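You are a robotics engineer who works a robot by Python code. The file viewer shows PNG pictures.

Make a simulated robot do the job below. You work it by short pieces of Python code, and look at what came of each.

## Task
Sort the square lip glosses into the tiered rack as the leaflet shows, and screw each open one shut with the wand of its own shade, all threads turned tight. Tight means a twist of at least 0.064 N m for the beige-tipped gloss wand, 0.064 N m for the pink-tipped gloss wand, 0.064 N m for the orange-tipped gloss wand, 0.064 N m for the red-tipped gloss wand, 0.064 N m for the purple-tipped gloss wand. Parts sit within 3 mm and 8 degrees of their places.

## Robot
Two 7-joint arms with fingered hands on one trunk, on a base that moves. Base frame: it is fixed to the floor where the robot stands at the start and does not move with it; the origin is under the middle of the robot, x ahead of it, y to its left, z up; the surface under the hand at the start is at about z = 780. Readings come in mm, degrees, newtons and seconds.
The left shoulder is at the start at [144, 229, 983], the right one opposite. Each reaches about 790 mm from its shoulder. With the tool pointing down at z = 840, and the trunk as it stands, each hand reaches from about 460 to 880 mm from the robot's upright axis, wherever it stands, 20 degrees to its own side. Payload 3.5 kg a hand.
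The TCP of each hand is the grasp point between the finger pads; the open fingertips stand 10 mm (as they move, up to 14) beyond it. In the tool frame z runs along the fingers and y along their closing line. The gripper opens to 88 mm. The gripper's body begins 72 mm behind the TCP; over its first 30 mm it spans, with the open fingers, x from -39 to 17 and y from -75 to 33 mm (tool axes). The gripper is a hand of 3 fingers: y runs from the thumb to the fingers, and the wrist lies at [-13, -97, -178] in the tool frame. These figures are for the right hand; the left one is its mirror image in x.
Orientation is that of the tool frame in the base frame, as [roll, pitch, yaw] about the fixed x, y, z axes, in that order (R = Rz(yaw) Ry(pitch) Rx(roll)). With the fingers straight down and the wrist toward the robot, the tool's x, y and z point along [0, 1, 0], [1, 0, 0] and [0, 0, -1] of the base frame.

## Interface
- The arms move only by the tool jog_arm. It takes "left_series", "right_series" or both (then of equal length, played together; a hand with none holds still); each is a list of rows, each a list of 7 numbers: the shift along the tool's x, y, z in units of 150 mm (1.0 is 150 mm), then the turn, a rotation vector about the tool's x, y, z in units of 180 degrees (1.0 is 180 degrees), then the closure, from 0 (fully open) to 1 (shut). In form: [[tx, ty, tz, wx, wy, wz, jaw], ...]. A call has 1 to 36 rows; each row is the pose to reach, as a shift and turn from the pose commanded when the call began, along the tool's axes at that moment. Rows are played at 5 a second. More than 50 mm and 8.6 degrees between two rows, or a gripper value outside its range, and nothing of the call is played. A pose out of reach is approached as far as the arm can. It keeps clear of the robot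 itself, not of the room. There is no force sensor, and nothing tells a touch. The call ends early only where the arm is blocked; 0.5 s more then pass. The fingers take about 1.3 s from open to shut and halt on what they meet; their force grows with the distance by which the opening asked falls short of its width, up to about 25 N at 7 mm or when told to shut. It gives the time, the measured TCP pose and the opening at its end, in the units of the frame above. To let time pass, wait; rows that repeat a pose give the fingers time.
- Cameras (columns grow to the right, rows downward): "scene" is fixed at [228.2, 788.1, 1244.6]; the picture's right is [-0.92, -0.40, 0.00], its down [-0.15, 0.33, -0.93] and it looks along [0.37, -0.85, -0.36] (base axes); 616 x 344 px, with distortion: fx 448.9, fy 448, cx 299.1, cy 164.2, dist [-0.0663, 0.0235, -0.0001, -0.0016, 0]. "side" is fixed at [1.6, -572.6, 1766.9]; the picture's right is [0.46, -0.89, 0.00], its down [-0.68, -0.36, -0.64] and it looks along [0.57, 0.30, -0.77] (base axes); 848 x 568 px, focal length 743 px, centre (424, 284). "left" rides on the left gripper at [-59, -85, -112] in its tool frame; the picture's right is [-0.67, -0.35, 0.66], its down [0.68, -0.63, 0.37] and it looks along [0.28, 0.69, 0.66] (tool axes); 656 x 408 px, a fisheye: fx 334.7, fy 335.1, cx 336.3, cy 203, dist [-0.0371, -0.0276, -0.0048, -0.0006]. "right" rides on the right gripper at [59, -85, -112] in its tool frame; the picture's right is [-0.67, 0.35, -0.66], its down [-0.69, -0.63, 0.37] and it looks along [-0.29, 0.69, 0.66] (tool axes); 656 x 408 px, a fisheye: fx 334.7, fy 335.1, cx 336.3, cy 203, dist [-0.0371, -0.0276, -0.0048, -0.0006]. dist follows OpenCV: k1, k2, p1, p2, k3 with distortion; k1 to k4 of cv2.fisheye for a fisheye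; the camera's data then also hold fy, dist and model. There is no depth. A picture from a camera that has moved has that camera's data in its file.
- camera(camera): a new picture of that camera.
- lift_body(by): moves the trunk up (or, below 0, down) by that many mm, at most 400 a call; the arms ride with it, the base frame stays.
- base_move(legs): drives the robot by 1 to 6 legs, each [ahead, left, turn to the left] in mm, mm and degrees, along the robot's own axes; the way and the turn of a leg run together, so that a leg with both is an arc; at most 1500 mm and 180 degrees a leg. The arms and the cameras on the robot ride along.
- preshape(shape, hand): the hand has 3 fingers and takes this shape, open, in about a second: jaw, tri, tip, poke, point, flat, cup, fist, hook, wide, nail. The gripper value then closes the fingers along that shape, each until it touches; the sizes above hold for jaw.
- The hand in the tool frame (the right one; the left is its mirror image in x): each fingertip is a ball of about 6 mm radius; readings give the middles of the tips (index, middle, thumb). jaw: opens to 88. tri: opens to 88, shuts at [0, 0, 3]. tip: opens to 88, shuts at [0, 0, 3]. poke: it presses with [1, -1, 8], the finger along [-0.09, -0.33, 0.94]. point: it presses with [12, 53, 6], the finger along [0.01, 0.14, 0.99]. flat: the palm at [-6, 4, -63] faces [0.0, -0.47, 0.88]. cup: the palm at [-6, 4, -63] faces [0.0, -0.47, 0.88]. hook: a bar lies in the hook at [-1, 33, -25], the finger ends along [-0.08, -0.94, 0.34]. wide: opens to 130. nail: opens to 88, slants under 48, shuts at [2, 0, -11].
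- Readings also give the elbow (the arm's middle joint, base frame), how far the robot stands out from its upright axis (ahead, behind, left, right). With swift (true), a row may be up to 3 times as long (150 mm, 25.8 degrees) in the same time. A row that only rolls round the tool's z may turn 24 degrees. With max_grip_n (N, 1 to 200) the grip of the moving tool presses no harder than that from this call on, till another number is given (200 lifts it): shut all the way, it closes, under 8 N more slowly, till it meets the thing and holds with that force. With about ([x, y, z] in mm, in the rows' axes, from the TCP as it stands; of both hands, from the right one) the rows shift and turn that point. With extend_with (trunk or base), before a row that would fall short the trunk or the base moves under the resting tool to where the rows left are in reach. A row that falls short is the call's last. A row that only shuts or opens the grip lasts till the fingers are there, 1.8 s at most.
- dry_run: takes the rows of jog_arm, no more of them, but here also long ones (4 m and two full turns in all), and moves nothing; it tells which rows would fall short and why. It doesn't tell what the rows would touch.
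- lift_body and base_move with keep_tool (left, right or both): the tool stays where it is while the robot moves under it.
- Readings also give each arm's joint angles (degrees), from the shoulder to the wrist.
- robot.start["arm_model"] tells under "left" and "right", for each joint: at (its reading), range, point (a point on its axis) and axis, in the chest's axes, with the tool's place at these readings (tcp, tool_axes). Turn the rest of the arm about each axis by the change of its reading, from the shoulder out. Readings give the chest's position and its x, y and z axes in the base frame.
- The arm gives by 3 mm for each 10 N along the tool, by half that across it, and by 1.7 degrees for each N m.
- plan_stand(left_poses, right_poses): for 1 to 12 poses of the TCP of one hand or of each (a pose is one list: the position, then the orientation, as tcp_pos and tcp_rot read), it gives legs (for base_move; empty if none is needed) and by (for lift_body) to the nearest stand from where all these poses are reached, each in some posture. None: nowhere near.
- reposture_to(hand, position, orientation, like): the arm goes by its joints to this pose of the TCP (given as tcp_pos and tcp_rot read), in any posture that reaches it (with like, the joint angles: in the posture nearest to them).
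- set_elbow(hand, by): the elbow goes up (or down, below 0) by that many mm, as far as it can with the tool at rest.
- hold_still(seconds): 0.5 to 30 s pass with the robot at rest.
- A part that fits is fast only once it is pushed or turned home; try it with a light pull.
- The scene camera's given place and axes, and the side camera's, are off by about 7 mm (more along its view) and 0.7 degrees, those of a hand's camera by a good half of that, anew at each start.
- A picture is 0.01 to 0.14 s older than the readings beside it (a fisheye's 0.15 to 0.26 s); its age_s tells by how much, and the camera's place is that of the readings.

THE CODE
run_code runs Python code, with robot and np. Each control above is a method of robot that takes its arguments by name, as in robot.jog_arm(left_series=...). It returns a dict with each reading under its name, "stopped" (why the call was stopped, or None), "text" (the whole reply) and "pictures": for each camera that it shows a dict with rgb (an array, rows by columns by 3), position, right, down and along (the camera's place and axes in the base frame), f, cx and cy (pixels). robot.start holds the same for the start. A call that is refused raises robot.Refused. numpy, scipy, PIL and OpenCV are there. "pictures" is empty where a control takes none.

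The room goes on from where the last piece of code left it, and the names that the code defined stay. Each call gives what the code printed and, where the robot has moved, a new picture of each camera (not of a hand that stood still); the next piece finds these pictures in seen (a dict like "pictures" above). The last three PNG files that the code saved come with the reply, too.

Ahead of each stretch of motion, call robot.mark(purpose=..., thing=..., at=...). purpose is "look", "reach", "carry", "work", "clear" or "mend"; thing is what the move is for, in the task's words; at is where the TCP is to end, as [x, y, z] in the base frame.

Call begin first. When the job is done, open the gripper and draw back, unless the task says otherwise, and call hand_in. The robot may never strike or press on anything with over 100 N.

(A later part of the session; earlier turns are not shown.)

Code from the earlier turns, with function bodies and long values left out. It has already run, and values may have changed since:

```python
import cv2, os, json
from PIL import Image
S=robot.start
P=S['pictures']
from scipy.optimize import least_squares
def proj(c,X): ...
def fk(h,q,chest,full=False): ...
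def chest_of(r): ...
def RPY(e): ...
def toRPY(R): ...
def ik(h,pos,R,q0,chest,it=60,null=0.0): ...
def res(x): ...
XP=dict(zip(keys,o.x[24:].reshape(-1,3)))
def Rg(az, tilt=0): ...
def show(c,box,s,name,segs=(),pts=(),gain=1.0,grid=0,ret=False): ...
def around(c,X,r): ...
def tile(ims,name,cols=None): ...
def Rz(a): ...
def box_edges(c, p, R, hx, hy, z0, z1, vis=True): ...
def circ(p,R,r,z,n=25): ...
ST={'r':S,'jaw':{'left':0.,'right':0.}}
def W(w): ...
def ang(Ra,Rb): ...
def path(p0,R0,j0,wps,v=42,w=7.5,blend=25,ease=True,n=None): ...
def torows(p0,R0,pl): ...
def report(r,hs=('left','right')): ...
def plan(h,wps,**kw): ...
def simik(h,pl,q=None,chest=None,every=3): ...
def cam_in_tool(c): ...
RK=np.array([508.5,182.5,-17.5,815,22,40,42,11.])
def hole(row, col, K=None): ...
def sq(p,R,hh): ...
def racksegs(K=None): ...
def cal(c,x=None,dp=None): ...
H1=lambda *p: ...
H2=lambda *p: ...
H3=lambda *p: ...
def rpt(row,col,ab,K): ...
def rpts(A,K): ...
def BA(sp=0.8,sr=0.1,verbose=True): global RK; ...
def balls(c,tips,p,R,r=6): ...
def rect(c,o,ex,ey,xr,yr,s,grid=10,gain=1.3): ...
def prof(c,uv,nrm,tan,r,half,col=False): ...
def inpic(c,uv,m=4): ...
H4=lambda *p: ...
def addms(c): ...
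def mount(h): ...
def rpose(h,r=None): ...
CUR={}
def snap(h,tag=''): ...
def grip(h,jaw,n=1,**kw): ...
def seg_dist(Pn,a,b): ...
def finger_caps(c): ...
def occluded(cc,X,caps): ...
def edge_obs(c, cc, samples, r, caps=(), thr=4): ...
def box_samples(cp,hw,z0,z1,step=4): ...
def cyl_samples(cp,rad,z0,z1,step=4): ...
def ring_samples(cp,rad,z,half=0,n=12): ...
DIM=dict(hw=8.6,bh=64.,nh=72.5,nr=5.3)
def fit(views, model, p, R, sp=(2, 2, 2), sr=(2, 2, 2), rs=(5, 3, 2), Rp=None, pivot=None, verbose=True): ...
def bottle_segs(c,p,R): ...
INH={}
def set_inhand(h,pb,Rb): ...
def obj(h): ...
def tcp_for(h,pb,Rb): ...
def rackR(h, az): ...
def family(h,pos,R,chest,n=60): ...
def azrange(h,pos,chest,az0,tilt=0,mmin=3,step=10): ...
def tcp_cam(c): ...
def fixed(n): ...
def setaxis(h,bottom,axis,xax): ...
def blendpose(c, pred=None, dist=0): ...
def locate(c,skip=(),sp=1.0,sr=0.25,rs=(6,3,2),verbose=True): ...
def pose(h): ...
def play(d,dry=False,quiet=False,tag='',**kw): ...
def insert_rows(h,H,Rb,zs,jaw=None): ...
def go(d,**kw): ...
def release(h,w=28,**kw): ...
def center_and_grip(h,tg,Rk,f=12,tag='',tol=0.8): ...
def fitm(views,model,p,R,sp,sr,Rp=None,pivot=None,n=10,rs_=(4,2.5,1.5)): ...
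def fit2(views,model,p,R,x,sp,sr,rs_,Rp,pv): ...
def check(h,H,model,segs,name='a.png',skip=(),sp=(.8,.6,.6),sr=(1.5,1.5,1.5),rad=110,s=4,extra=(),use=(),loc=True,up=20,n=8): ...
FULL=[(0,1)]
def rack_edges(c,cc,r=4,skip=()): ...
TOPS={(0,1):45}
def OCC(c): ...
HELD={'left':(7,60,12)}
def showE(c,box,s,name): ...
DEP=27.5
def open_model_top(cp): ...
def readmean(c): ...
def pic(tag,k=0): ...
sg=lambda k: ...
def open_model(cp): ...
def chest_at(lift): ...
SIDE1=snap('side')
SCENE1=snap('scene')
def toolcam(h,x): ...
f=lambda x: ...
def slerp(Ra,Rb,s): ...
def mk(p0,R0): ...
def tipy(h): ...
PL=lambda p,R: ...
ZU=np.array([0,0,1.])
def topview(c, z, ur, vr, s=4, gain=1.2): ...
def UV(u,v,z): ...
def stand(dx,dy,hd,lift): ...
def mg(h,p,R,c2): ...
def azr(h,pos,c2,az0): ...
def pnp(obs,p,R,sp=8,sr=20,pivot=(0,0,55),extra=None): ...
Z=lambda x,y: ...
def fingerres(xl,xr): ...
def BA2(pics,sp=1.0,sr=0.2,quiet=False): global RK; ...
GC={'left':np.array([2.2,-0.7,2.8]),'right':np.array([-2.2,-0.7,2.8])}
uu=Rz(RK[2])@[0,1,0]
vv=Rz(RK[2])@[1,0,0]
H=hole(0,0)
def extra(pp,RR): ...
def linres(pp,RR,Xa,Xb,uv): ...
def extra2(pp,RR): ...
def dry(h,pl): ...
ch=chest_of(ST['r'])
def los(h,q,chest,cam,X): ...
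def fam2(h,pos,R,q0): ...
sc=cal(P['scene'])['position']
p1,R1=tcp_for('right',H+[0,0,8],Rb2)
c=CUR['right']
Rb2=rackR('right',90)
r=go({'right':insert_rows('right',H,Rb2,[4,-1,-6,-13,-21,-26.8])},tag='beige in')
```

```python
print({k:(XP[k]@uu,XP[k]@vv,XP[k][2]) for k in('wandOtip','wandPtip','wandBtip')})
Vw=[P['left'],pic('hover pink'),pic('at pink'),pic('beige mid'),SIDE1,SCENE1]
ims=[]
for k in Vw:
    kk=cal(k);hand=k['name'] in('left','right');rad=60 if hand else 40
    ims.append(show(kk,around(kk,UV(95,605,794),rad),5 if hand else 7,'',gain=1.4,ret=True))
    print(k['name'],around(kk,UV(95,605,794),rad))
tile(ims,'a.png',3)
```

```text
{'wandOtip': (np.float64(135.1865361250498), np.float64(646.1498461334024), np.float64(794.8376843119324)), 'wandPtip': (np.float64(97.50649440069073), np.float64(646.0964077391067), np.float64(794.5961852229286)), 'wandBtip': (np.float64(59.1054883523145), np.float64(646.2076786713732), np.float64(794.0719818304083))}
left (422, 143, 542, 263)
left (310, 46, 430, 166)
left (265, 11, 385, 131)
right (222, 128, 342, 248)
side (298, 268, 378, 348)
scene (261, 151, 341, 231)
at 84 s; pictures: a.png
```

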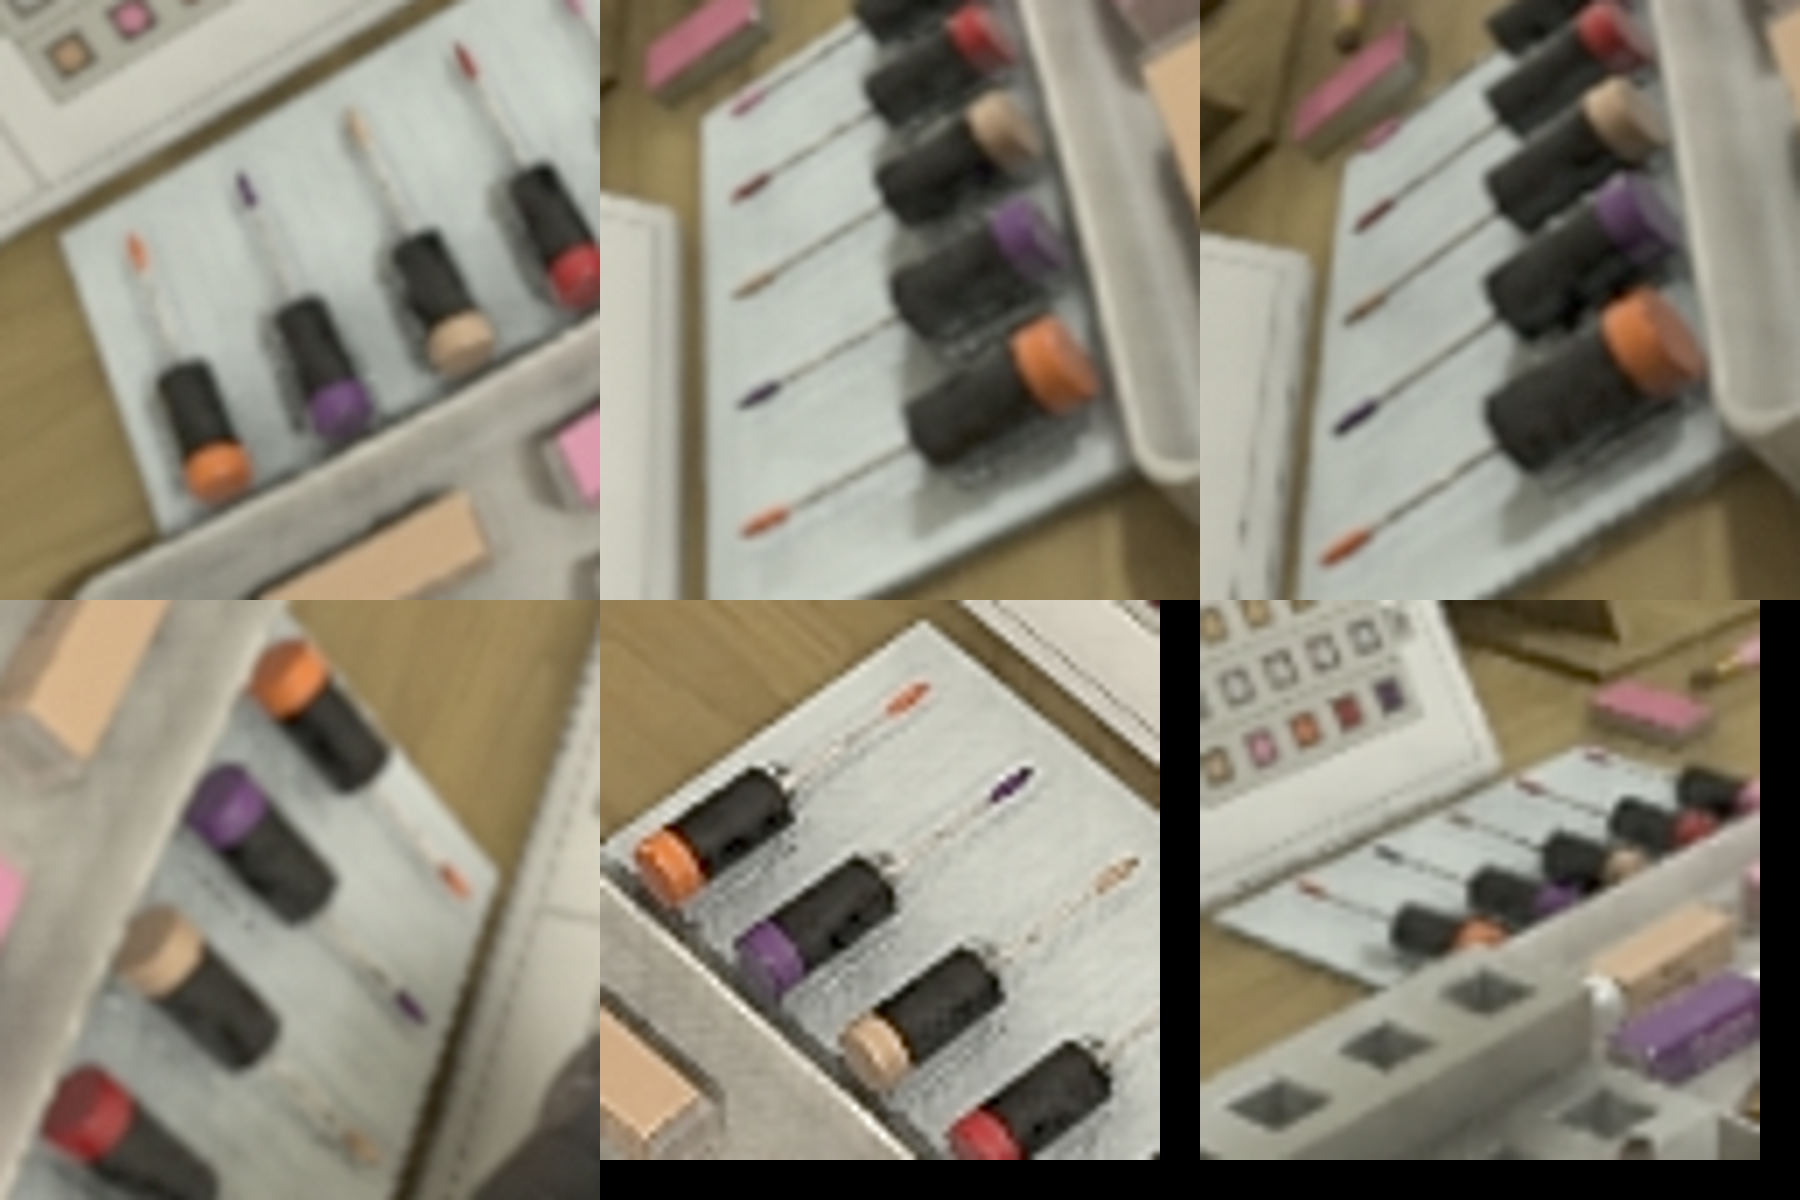

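```python
WD=dict(r=8.3,L=33.,tip=-48.,tc=-41.)
def wand_model(cp):
    up=cp[2]>WD['L'];dn=cp[2]<0
    s=cyl_samples(cp,WD['r'],2,WD['L']-2,3)+ring_samples(cp,WD['r'],WD['L'],-1 if up else 1,n=10)+ring_samples(cp,WD['r'],0,-1 if dn else 1,n=10)
    return s+cyl_samples(cp,1.7,WD['tc']-2,WD['tc']+3,2.5)
def wand_segs(c,p,R):
    cp=R.T@(c['position']-p);s=cyl_samples(cp,WD['r'],0,WD['L'],100)
    return [circ(p,R,WD['r'],0),circ(p,R,WD['r'],WD['L']),(p+R@s[0][0],p+R@s[1][0]),(p+R@s[2][0],p+R@s[3][0]),(p+R[:,2]*(WD['tip']-1.5),p+R[:,2]*(WD['tip']-5)),circ(p,R,2.2,WD['tc'],9)]
RW=np.c_[uu,-ZU,-vv];print(np.linalg.det(RW))
RW=np.c_[uu,np.cross(-vv,uu),-vv]
VW=[(k,cal(k)) for k in Vw[:5]]
for rr in(7.8,8.3,8.8):
  for L_ in(31,33,35):
    WD.update(r=rr,L=L_);o_=[]
    for u_ in(135.5,97.5):
        p_,R_=fit(VW,wand_model,UV(u_,605,794.5),RW,sp=(2,2,2),sr=(2,2,2),verbose=False,rs=(3,2,1.5));o_+=[np.array([p_@uu,p_@vv,p_[2]]),round(fit.cost,2)]
    print(rr,L_,*o_)
```

```text
1.0
Traceback (most recent call last):
  File "code69", line 17, in <module>
    p_,R_=fit(VW,wand_model,UV(u_,605,794.5),RW,sp=(2,2,2),sr=(2,2,2),verbose=False,rs=(3,2,1.5));o_+=[np.array([p_@uu,p_@vv,p_[2]]),round(fit.cost,2)]
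          ~~~^^^^^^^^^^^^^^^^^^^^^^^^^^^^^^^^^^^^^^^^^^^^^^^^^^^^^^^^^^^^^^^^^^^^^^^^^^^^^^^^^^^^
  File "code22", line 50, in fit
    sm=model(RR.T@(cc['position']-pp));caps=finger_caps(c) if c['name'] in('left','right') else ()
                                            ~~~~~~~~~~~^^^
  File "code22", line 6, in finger_caps
    p,R=tcp_cam(c);sg=1 if c['name']=='left' else -1;i,m,t=[np.array(v) for v in c['tips']]
                                                                                 ~^^^^^^^^
KeyError: 'tips'
at 84 s; pictures: none, as the robot has not moved
```

```python
for h in('left','right'): P[h]['tips']=S[h+'_fingertips']
for rr in(7.8,8.3,8.8):
  for L_ in(31,33,35):
    WD.update(r=rr,L=L_);o_=[]
    for u_ in(135.5,97.5):
        p_,R_=fit(VW,wand_model,UV(u_,605,794.5),RW,sp=(2,2,2),sr=(2,2,2),verbose=False,rs=(3,2,1.5));o_+=[np.array([p_@uu,p_@vv,p_[2]]),round(fit.cost,2)]
    print(rr,L_,*o_)
WD.update(r=8.3,L=33)
WP={}
for nm_,u_ in(('orange',135.5),('purple',97.5),('beige',59.5),('red',21.5),('pink',-16.5)):
    p_,R_=fit(VW,wand_model,UV(u_,605,794.5),RW,sp=(2,2,2),sr=(1,1,1),verbose=False,rs=(3,2,1.5));WP[nm_]=(p_,R_);print(nm_,np.array([p_@uu,p_@vv,p_[2]]),np.array([R_[:,2]@uu,R_[2,2]])*57.3)
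ims=[]
for k,kk in VW:
    hand=k['name'] in('left','right');rad=50 if hand else 34
    ims.append(show(kk,around(kk,UV(110,605,794),rad),6 if hand else 9,'',[s for n_ in WP for s in wand_segs(kk,*WP[n_])],gain=1.4,ret=True))
tile(ims,'a.png',3)
```

```text
7.8 31 [135.13 603.72 794.12] 0.45 [ 97.01 603.64 794.44] 0.43
7.8 33 [135.12 603.72 794.11] 0.5 [ 97.   603.65 794.48] 0.58
7.8 35 [135.09 603.19 794.21] 0.48 [ 97.07 603.14 794.49] 0.51
8.3 31 [135.15 603.36 794.3 ] 0.35 [ 96.97 603.52 794.44] 0.43
8.3 33 [135.21 603.22 794.23] 0.46 [ 96.97 603.03 794.5 ] 0.49
8.3 35 [135.17 603.06 794.28] 0.35 [ 96.94 603.01 794.5 ] 0.42
8.8 31 [135.23 603.06 794.32] 0.54 [ 97.87 603.54 793.16] 0.58
8.8 33 [135.26 602.46 794.43] 0.53 [ 97.73 603.14 793.39] 0.6
8.8 35 [135.27 602.96 794.28] 0.47 [ 97.05 602.94 794.29] 0.56
orange [135.22 603.22 794.22] [-0.25  0.54]
purple [ 96.99 603.04 794.46] [-0.56  0.68]
beige [ 59.29 603.46 793.81] [0.05 0.62]
red [ 21.13 602.72 794.54] [-0.37  0.66]
pink [-16.66 603.29 793.38] [-0.38 -0.35]
at 84 s; pictures: a.png
```

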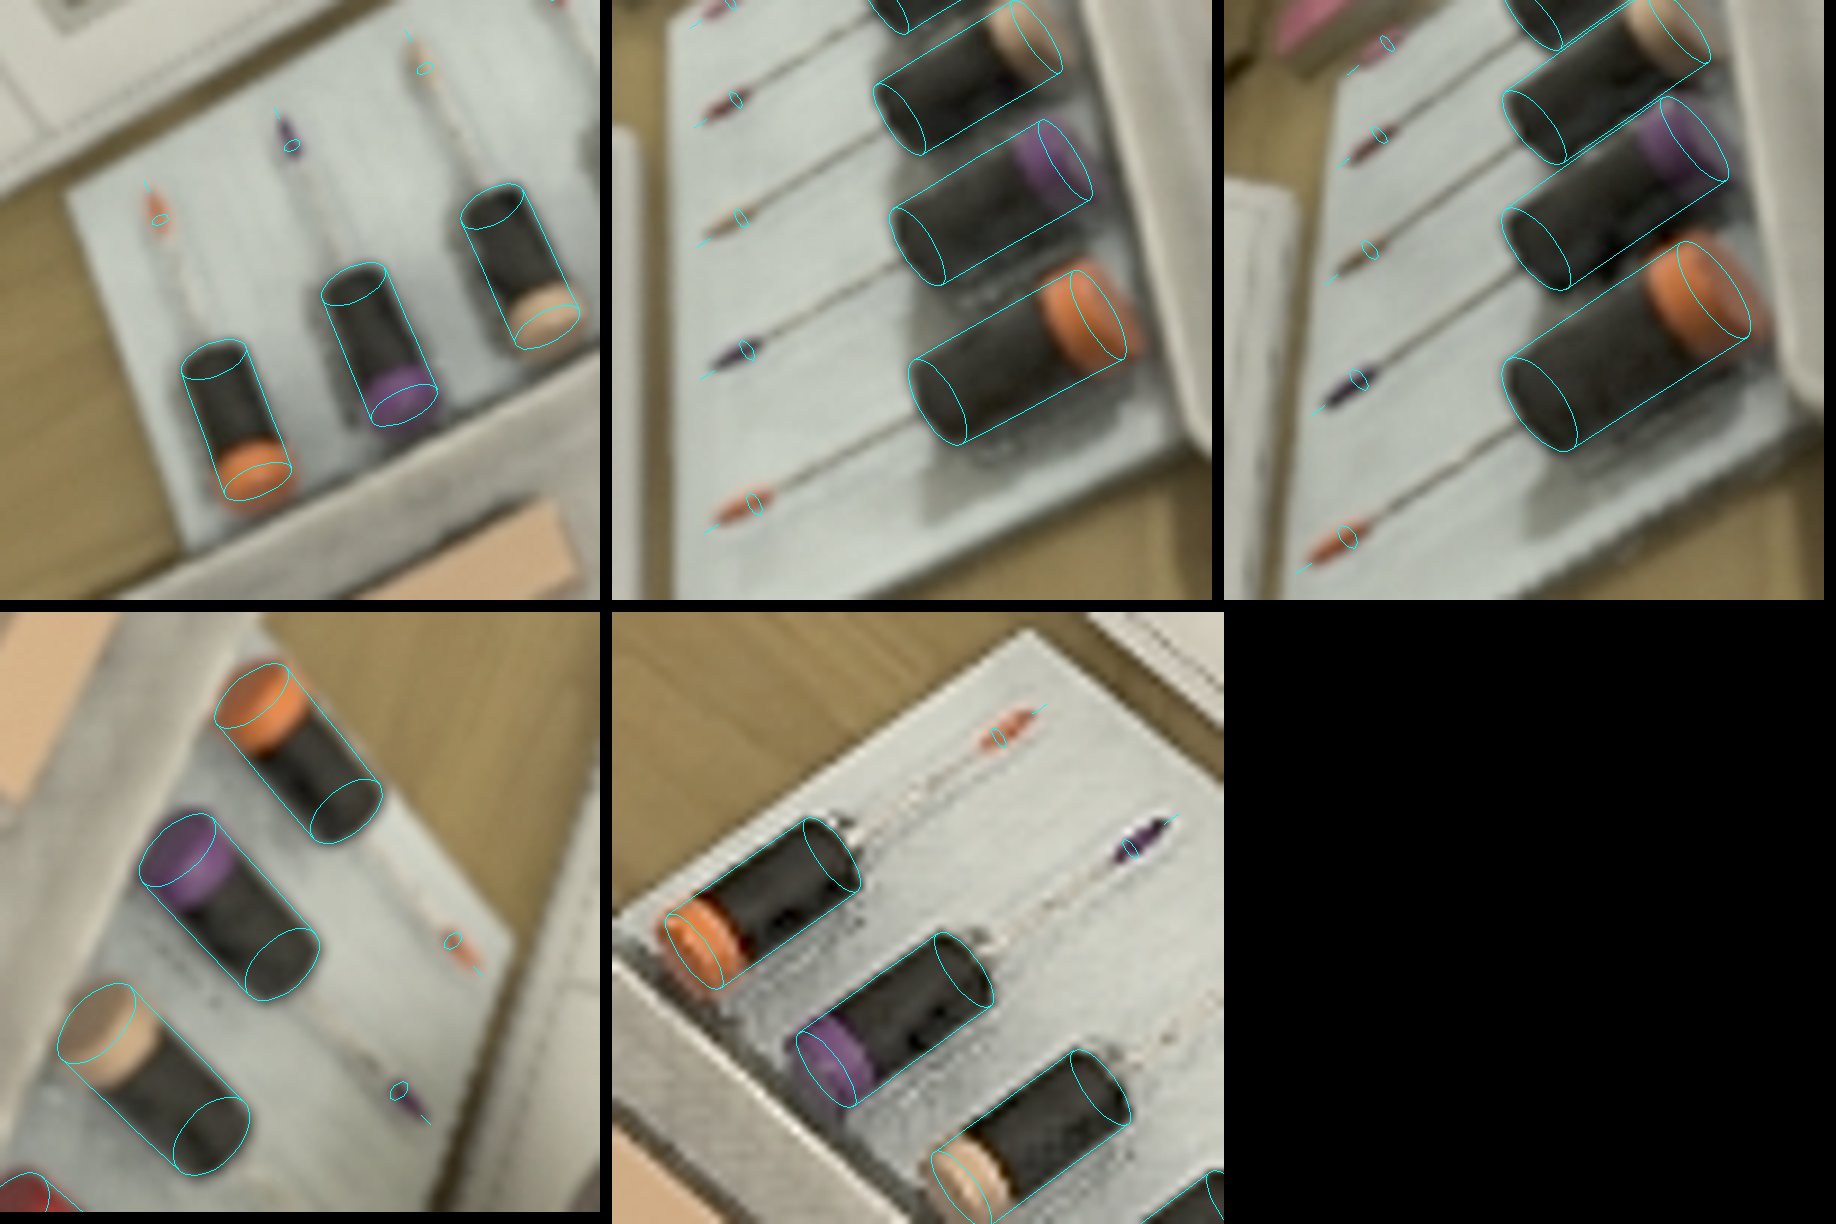

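```python
WD.update(r=8.15,L=34.5,tip=-50.,tc=-43.)
WU={'orange':135.2,'purple':97.2,'beige':59.2,'red':21.2,'pink':-16.8};WV=603.2;WZ=794.3;WG=15.5
AZU=RK[2]+90;AZV=RK[2]
def wand_grasp(nm_,p=None):
    p=UV(WU[nm_],WV,WZ) if p is None else p
    Rk=Rg(AZU,-22);return p-vv*WG-Rk@GC['right'],Rk
tg,Rk=wand_grasp('beige')
def mk(p0,R0): return path(p0,R0,W(26),[(p0+[0,0,58],R0,W(26),24),([520,60,905],Rk,W(26),44),(tg+[0,0,70],Rk,W(26)),(tg+[0,0,24],Rk,W(26),25)],blend=35)
p0,R0=pose('right');pl=mk(p0,R0);r=play({'right':pl},dry=True);print(len(pl))
if 'every row' in r['text']:
    robot.mark(purpose='clear',thing='beige open lip gloss',at=list(p0+[0,0,58]))
    release('right',26,tag='beige released');HELD.clear();TOPS[(0,0)]=45;FULL.append((0,0))
    robot.mark(purpose='reach',thing='beige-tipped gloss wand',at=list(tg))
    go({'right':mk(*pose('right'))},tag='hover wand beige');c=CUR['right'];cc=cal(c)
    show(cc,(130,130,430,408),4,'a.png',[s for n_ in WU for s in wand_segs(cc,UV(WU[n_],WV,WZ),RW)],gain=1.6)
    show(cc,(200,210,360,370),7,'b.png',gain=1.8)
```

```text
16
right [484.89 273.19 845.93] [178.96  12.25 178.82] read-cmd [-0.67 -0.37  1.07] w 26.8 rows 1 
   q [71.8, 16.0, -68.9, 76.7, 81.3, -55.1, -6.8] elb [340.0, -92.1, 1051.9] t 84.9
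right [ 576.38 -120.16  821.49] [-179.98   21.9   162.6 ] read-cmd [ 1.12 -0.75  1.61] w 27.2 rows 16 
   q [51.7, 60.8, -58.4, 84.3, 100.5, -40.3, -46.9] elb [248.8, -322.4, 1076.7] t 89.3
at 89 s; pictures: scene, right, side, a.png, b.png
```

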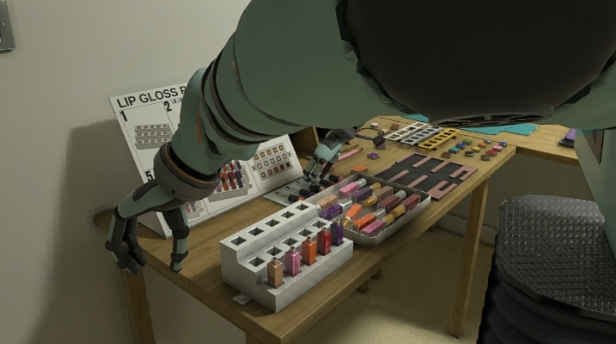

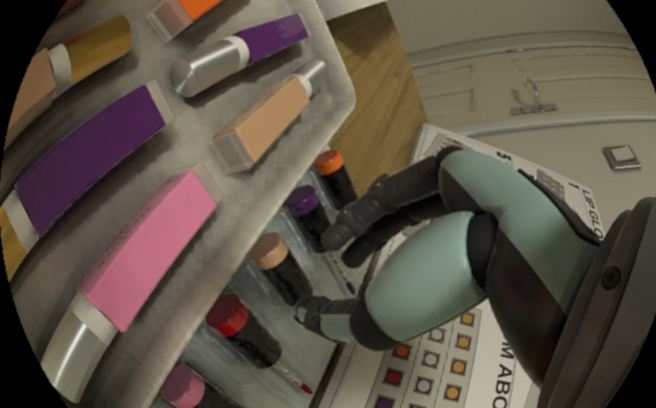

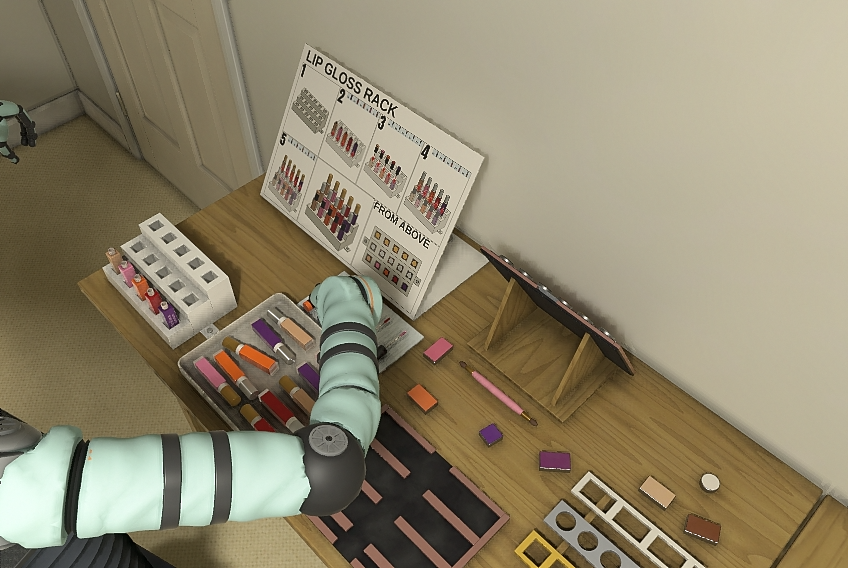

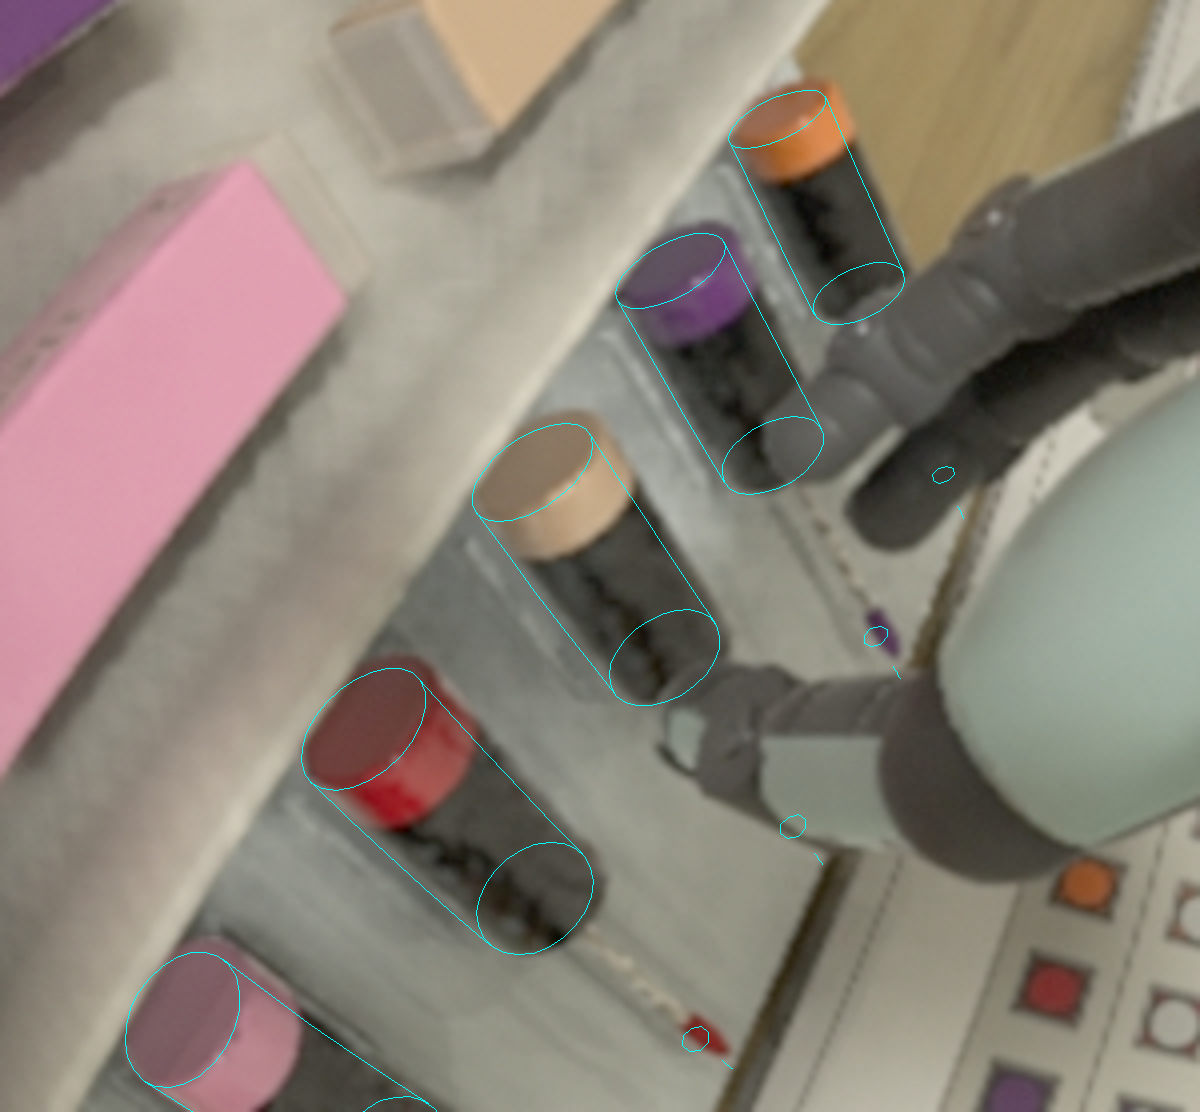

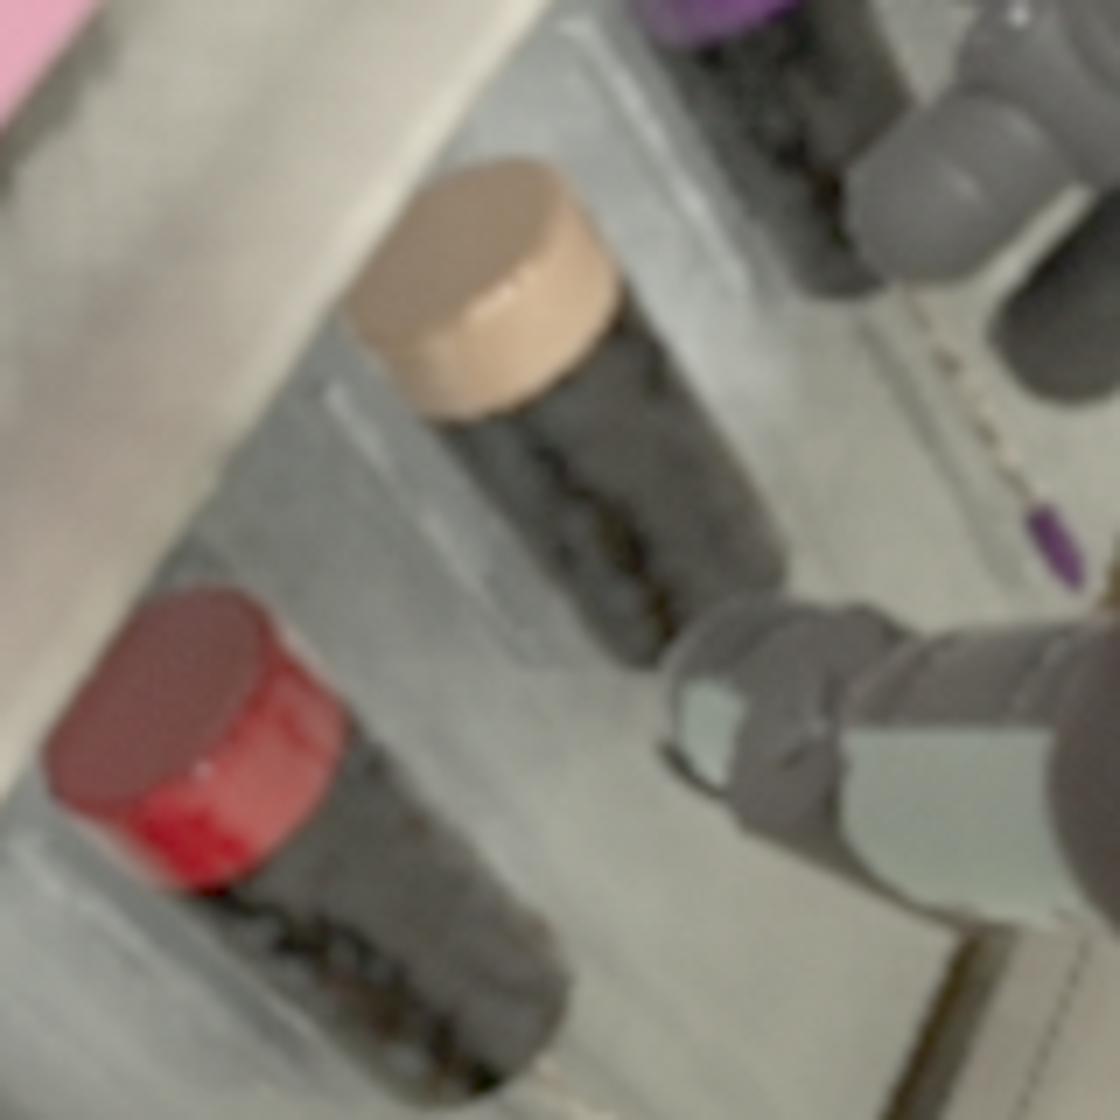

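```python
WD.update(r=8.15,rb=8.7,L=34.5,Lb=28.)
def wand_model(cp):
    up=cp[2]>WD['L'];dn=cp[2]<0
    s=cyl_samples(cp,WD['r'],2,WD['Lb']-4,3)+cyl_samples(cp,WD['rb'],WD['Lb']+1.5,WD['L']-1.5,1.5)+ring_samples(cp,WD['rb'],WD['L'],-1 if up else 1,n=10)+ring_samples(cp,WD['r'],0,-1 if dn else 1,n=10)+ring_samples(cp,WD['rb'],WD['Lb'],1,n=8)
    return s+cyl_samples(cp,1.7,WD['tc']-2,WD['tc']+3,2.5)
def wand_segs(c,p,R):
    cp=R.T@(c['position']-p);s=cyl_samples(cp,WD['r'],0,WD['Lb'],100)
    return [circ(p,R,WD['r'],0),circ(p,R,WD['rb'],WD['L']),circ(p,R,WD['rb'],WD['Lb']),(p+R@s[0][0],p+R@s[1][0]),(p+R@s[2][0],p+R@s[3][0]),(p+R[:,2]*(WD['tip']-1.5),p+R[:,2]*(WD['tip']-5)),circ(p,R,2.2,WD['tc'],9)]
def locate_by(c,objs,sp=1.0,sr=0.2,rs=(4,2.5,1.5)):
    d0=c.get('dp0',np.zeros(6));dp=d0.copy()
    for r in rs:
        cc=cal(c,dp=dp);sm=[(p+R@a,R@t) for m,p,R in objs for a,t in m(R.T@(cc['position']-p))]
        ob=edge_obs(c,cc,sm,r,finger_caps(c),thr=3)
        X=np.array([sm[k][0] for k,_,_ in ob]);uv=np.array([b for _,b,_ in ob]);n=np.array([b for _,_,b in ob])
        def f(x):
            e=((proj(cal(c,dp=x),X)-uv)*n).sum(1)/0.6
            return np.r_[np.sign(e)*np.sqrt(np.log1p(e*e))*.6,(x-d0)[:3]/sp,(x-d0)[3:]/sr]
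        dp=least_squares(f,dp).x
    e=((proj(cal(c,dp=dp),X)-uv)*n).sum(1);print('locate_by n',len(e),'in',(abs(e)<1).sum(),'shift',dp-d0);c['dp']=dp;return cal(c)
LYING=list(WU)
def wobjs(ex=()): return [(wand_model,UV(WU[n_],WV,WZ),RW) for n_ in LYING if n_ not in ex]
cc=locate_by(c,wobjs());print(pose('right')[0]-tg)
go({'right':plan('right',[(tg+[0,0,14],Rk,W(25),14),(tg,Rk,W(25),10)],blend=3)},tag='at wand beige')
c=CUR['right'];cc=locate_by(c,wobjs());p,R=pose('right');print('miss',Rz(RK[2]).T@(p-tg))
show(cc,(200,170,420,390),5,'a.png',[s for n_ in WU for s in wand_segs(cc,UV(WU[n_],WV,WZ),RW)],gain=1.7)
```

```text
locate_by n 140 in 112 shift [-0.09 -0.85 -1.12  0.02 -0.01 -0.09]
[ 0.98 -1.65 24.33]
right [ 575.12 -118.94  796.73] [179.86  22.14 162.28] read-cmd [-0.79  1.65  1.91] w 25.6 rows 4 
   q [49.8, 58.4, -58.4, 82.0, 98.7, -37.8, -49.0] elb [247.1, -315.1, 1060.7] t 90.9
locate_by n 79 in 69 shift [ 0.05  0.84 -0.04  0.07  0.01 -0.04]
miss [-0.62  1.31  0.66]
at 91 s; pictures: scene, right, side, a.png
```

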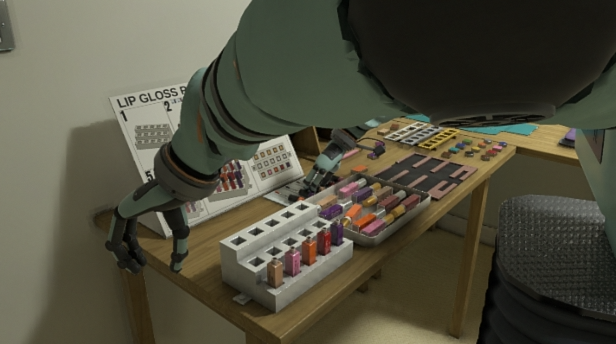

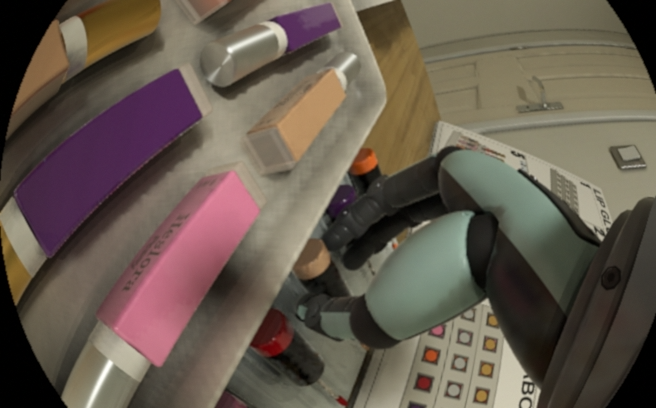

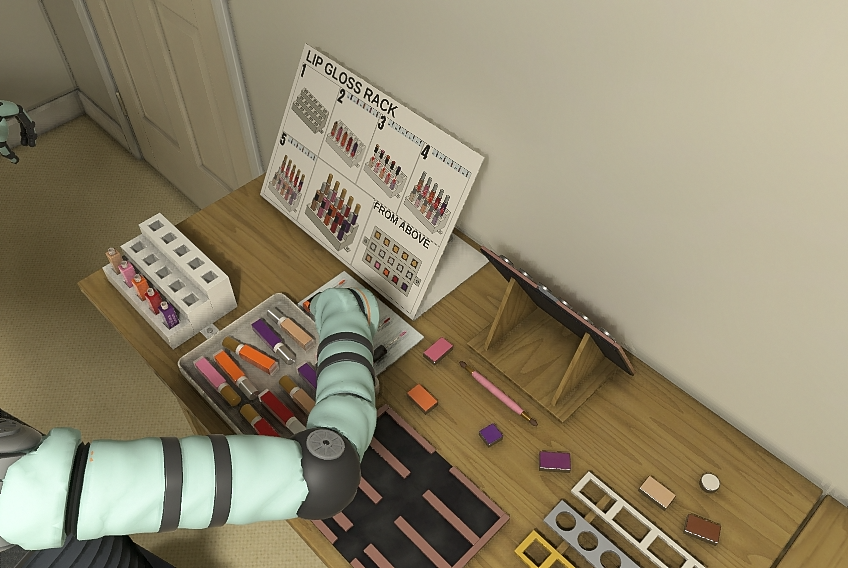

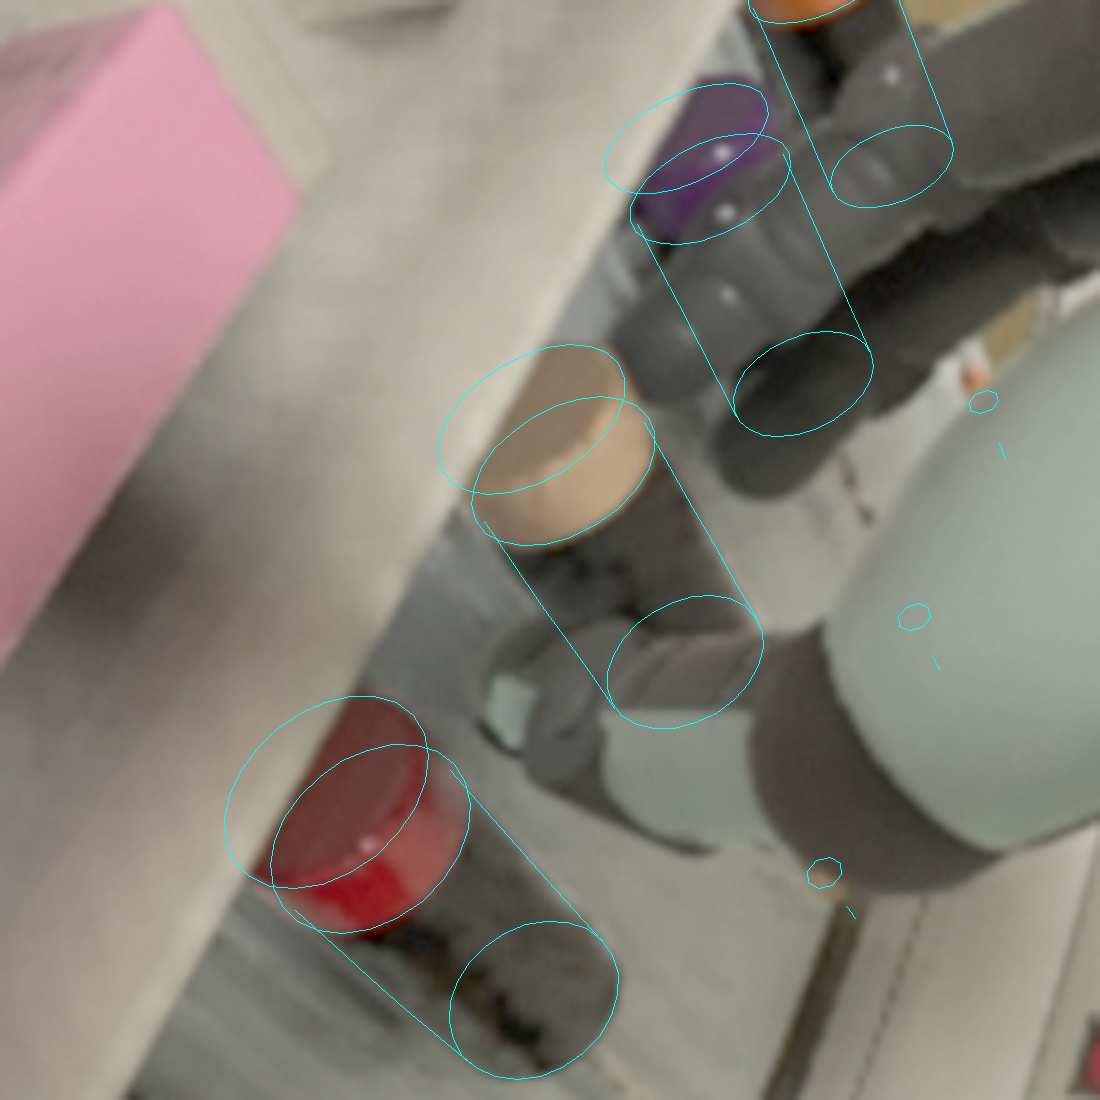

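```python
center_and_grip('right',tg-[0,0,.3],Rk,f=8,tag='wand beige held',tol=1.0)
c=CUR['right'];cc=locate_by(c,wobjs(['beige']));p,R=pose('right')
pb,Rb=fitm([(c,cc)],wand_model,UV(WU['beige'],WV,WZ),RW,(1,1,1),(2,2,2),Rp=R,pivot=(0,0,15));set_inhand('right',pb,Rb)
print('axis point in tool',INH['right'][0]+WG*INH['right'][1][:,2])
show(cc,(240,200,420,380),6,'a.png',wand_segs(cc,pb,Rb),gain=1.7)
```

```text
right [ 575.2  -119.55  796.31] [179.99  22.08 162.33] read-cmd [-0.59 -0.13  1.61] w 13.8 rows 2 
   q [49.9, 58.4, -58.4, 81.7, 98.9, -38.0, -49.2] elb [247.1, -315.1, 1060.7] t 92.5
   tips [[4.6, 11.8, 2.5], [-8.4, 10.9, 2.7], [0.1, -13.7, 1.2]]
locate_by n 73 in 64 shift [ 0.33 -0.15 -0.23  0.07  0.01 -0.08]
fit n 12/39 in 7 x [ 0.52  0.27 -0.19  0.27  0.76  0.65] sd [0.53 0.67 0.76 1.95 1.68 1.69] costs [np.float64(31.3), np.float64(31.4), np.float64(32.0), np.float64(32.1)]
in hand [-15.73  -0.38   8.55] axis [ 92.18   0.96 -38.76] xaxis [ -0.84 100.     0.48]
axis point in tool [-1.44 -0.23  2.54]
at 92 s; pictures: scene, right, side, a.png
```

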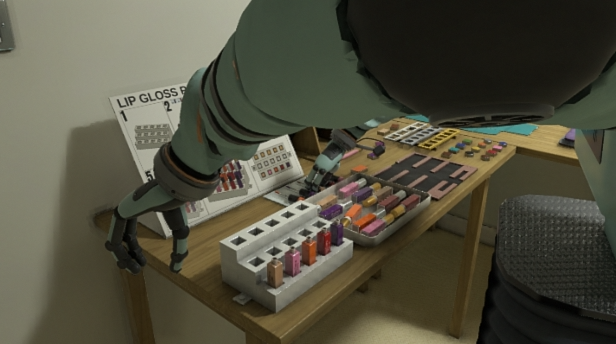

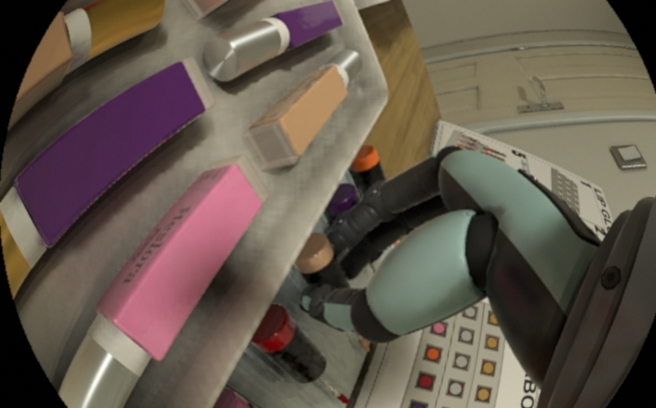

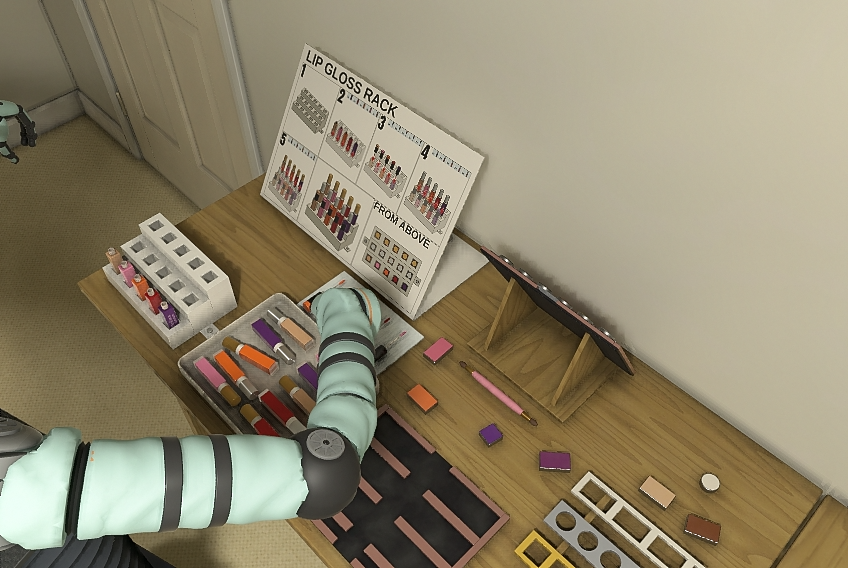

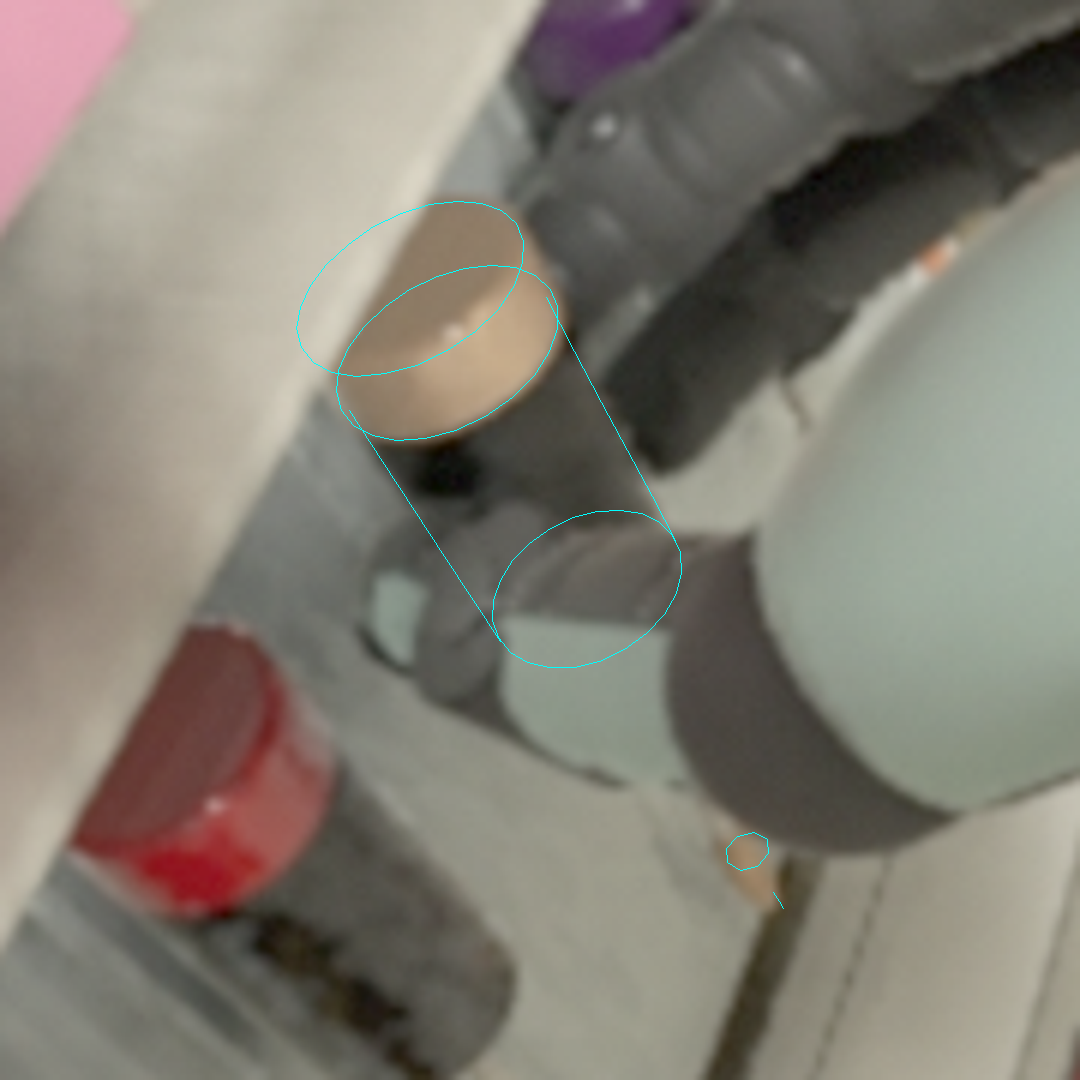

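```python
NECK=lambda col:hole(0,col)+[0,0,DIM['nh']-DEP]
def upright(h,az):
    # object orientation with its axis up, for which the closing line has azimuth az
    a=INH[h][1][:,2];y=np.array([0,1.,0]);y=y-a*(a@y);y/=np.linalg.norm(y);Bt=np.c_[y,np.cross(a,y),a]
    R=Rz(az)@Bt.T;return R@INH[h][1]
def wand_carry(col,az,clear=7):
    p0,R0=pose('right');Rb2=upright('right',az);p1,R1=tcp_for('right',NECK(col)+[0,0,clear-WD['tip']],Rb2)
    pl=path(p0,R0,1.,[(p0+[0,0,32],R0,None,18),(p0-vv*25+uu*20+[0,0,105],slerp(R0,R1,.22),None),(p1-uu*45+vv*12+[0,0,22],slerp(R0,R1,.92),None),(p1,R1,None,22)],blend=25,w=7.8)
    return pl,p1,R1
for col in(0,4):
  for az in(-25,-5,15,35):
    pl,p1,R1=wand_carry(col,az);print(col,az,len(pl),dry('right',pl+[(p1-[0,0,z],R1,1.) for z in(20,40,58)])[:230])
pl,p1,R1=wand_carry(0,0);print([int((p+R@(INH['right'][0]+WD['tip']*INH['right'][1][:,2]))[2]) for p,R,j in pl])
```

```text
0 -25 21 every row is in reach
0 -5 19 every row is in reach
0 15 18 every row is in reach
0 35 17 every row is in reach
4 -25 21 every row is in reach
4 -5 19 every row is in reach
4 15 18 every row is in reach
4 35 17 every row is in reach
[799, 815, 832, 848, 865, 875, 876, 875, 875, 875, 876, 877, 879, 882, 885, 886, 878, 870, 867]
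at 92 s; pictures: scene, side
```

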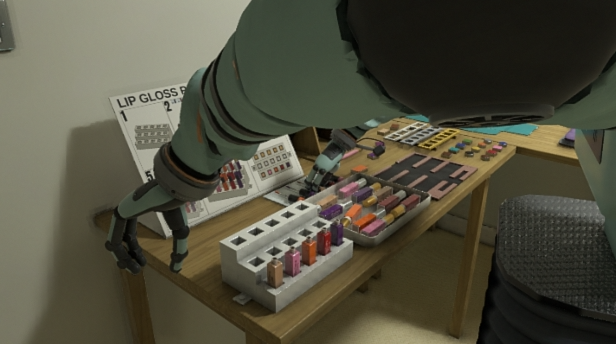

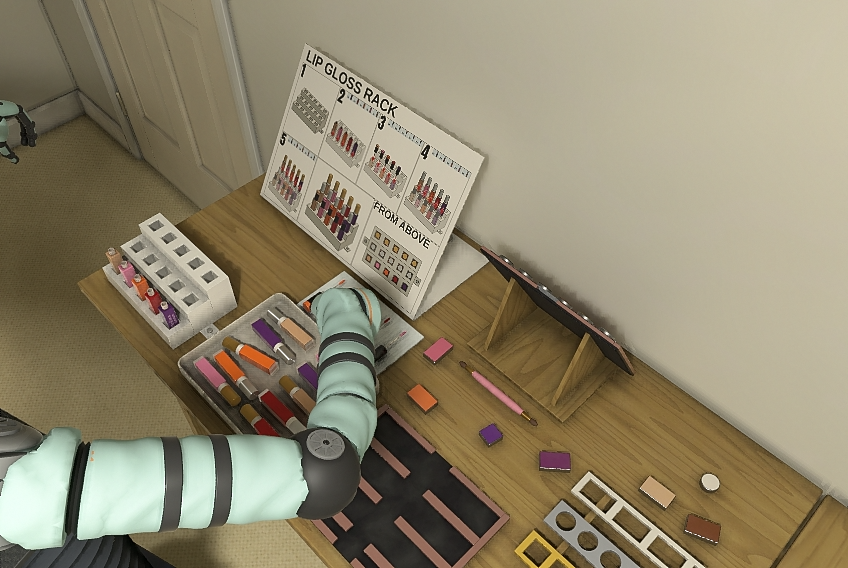

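```python
pl,p1,R1=wand_carry(0,22)
robot.mark(purpose='carry',thing='beige-tipped gloss wand',at=list(p1-[0,0,58]))
go({'right':pl},tag='wand over beige');LYING.remove('beige')
HELD['right']=(0,30,10)
def wcheck(col,name='a.png'):
    c=CUR['right'];cc=locate(c,skip=FULL);pb,Rb=obj('right');F={k:fixed(k) for k in('scene','side')}
    def sg(k): return wand_segs(k,pb,Rb)+[circ(NECK(col),np.eye(3),4.8,0)]
    tip=pb+Rb[:,2]*WD['tip'];print('tip-neck',Rz(RK[2]).T@(tip-NECK(col)),'lean',np.degrees(Rz(RK[2]).T@Rb[:,2])[:2])
    bx=[(270,215,450,395)]+[around(k,tip+[0,0,28],45) for _,k in F.values()]
    a=show(cc,bx[0],5,'',sg(cc)+racksegs(),gain=1.6,ret=True);b=[show(k,b_,10,'',sg(k),gain=1.4,ret=True) for (_,k),b_ in zip(F.values(),bx[1:])]
    b=[x.crop((225,0,675,900)) for x in b];o=Image.new('RGB',(1800,900));o.paste(a,(0,0));o.paste(b[0],(900,0));o.paste(b[1],(1350,0));o.save(name)
    wcheck.v=(cc,F['scene'][1],F['side'][1]);wcheck.bx=bx
wcheck(0)
```

```text
right [491.72 270.51 932.36] [178.57 -66.99 113.45] read-cmd [-1.67 -0.31 -2.72] w 12.7 rows 18 
   q [71.3, 32.0, -78.7, 86.0, 107.7, -5.8, 40.7] elb [342.4, -171.4, 1071.8] t 97.1
locate n 17 in 9 rms px 0.24 shift from first guess [ 0.68  1.3   0.68  0.26 -0.2   0.19]
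tip-neck [-1.09  1.44  5.76] lean [-0.25 -0.16]
at 97 s; pictures: scene, right, side, a.png
```

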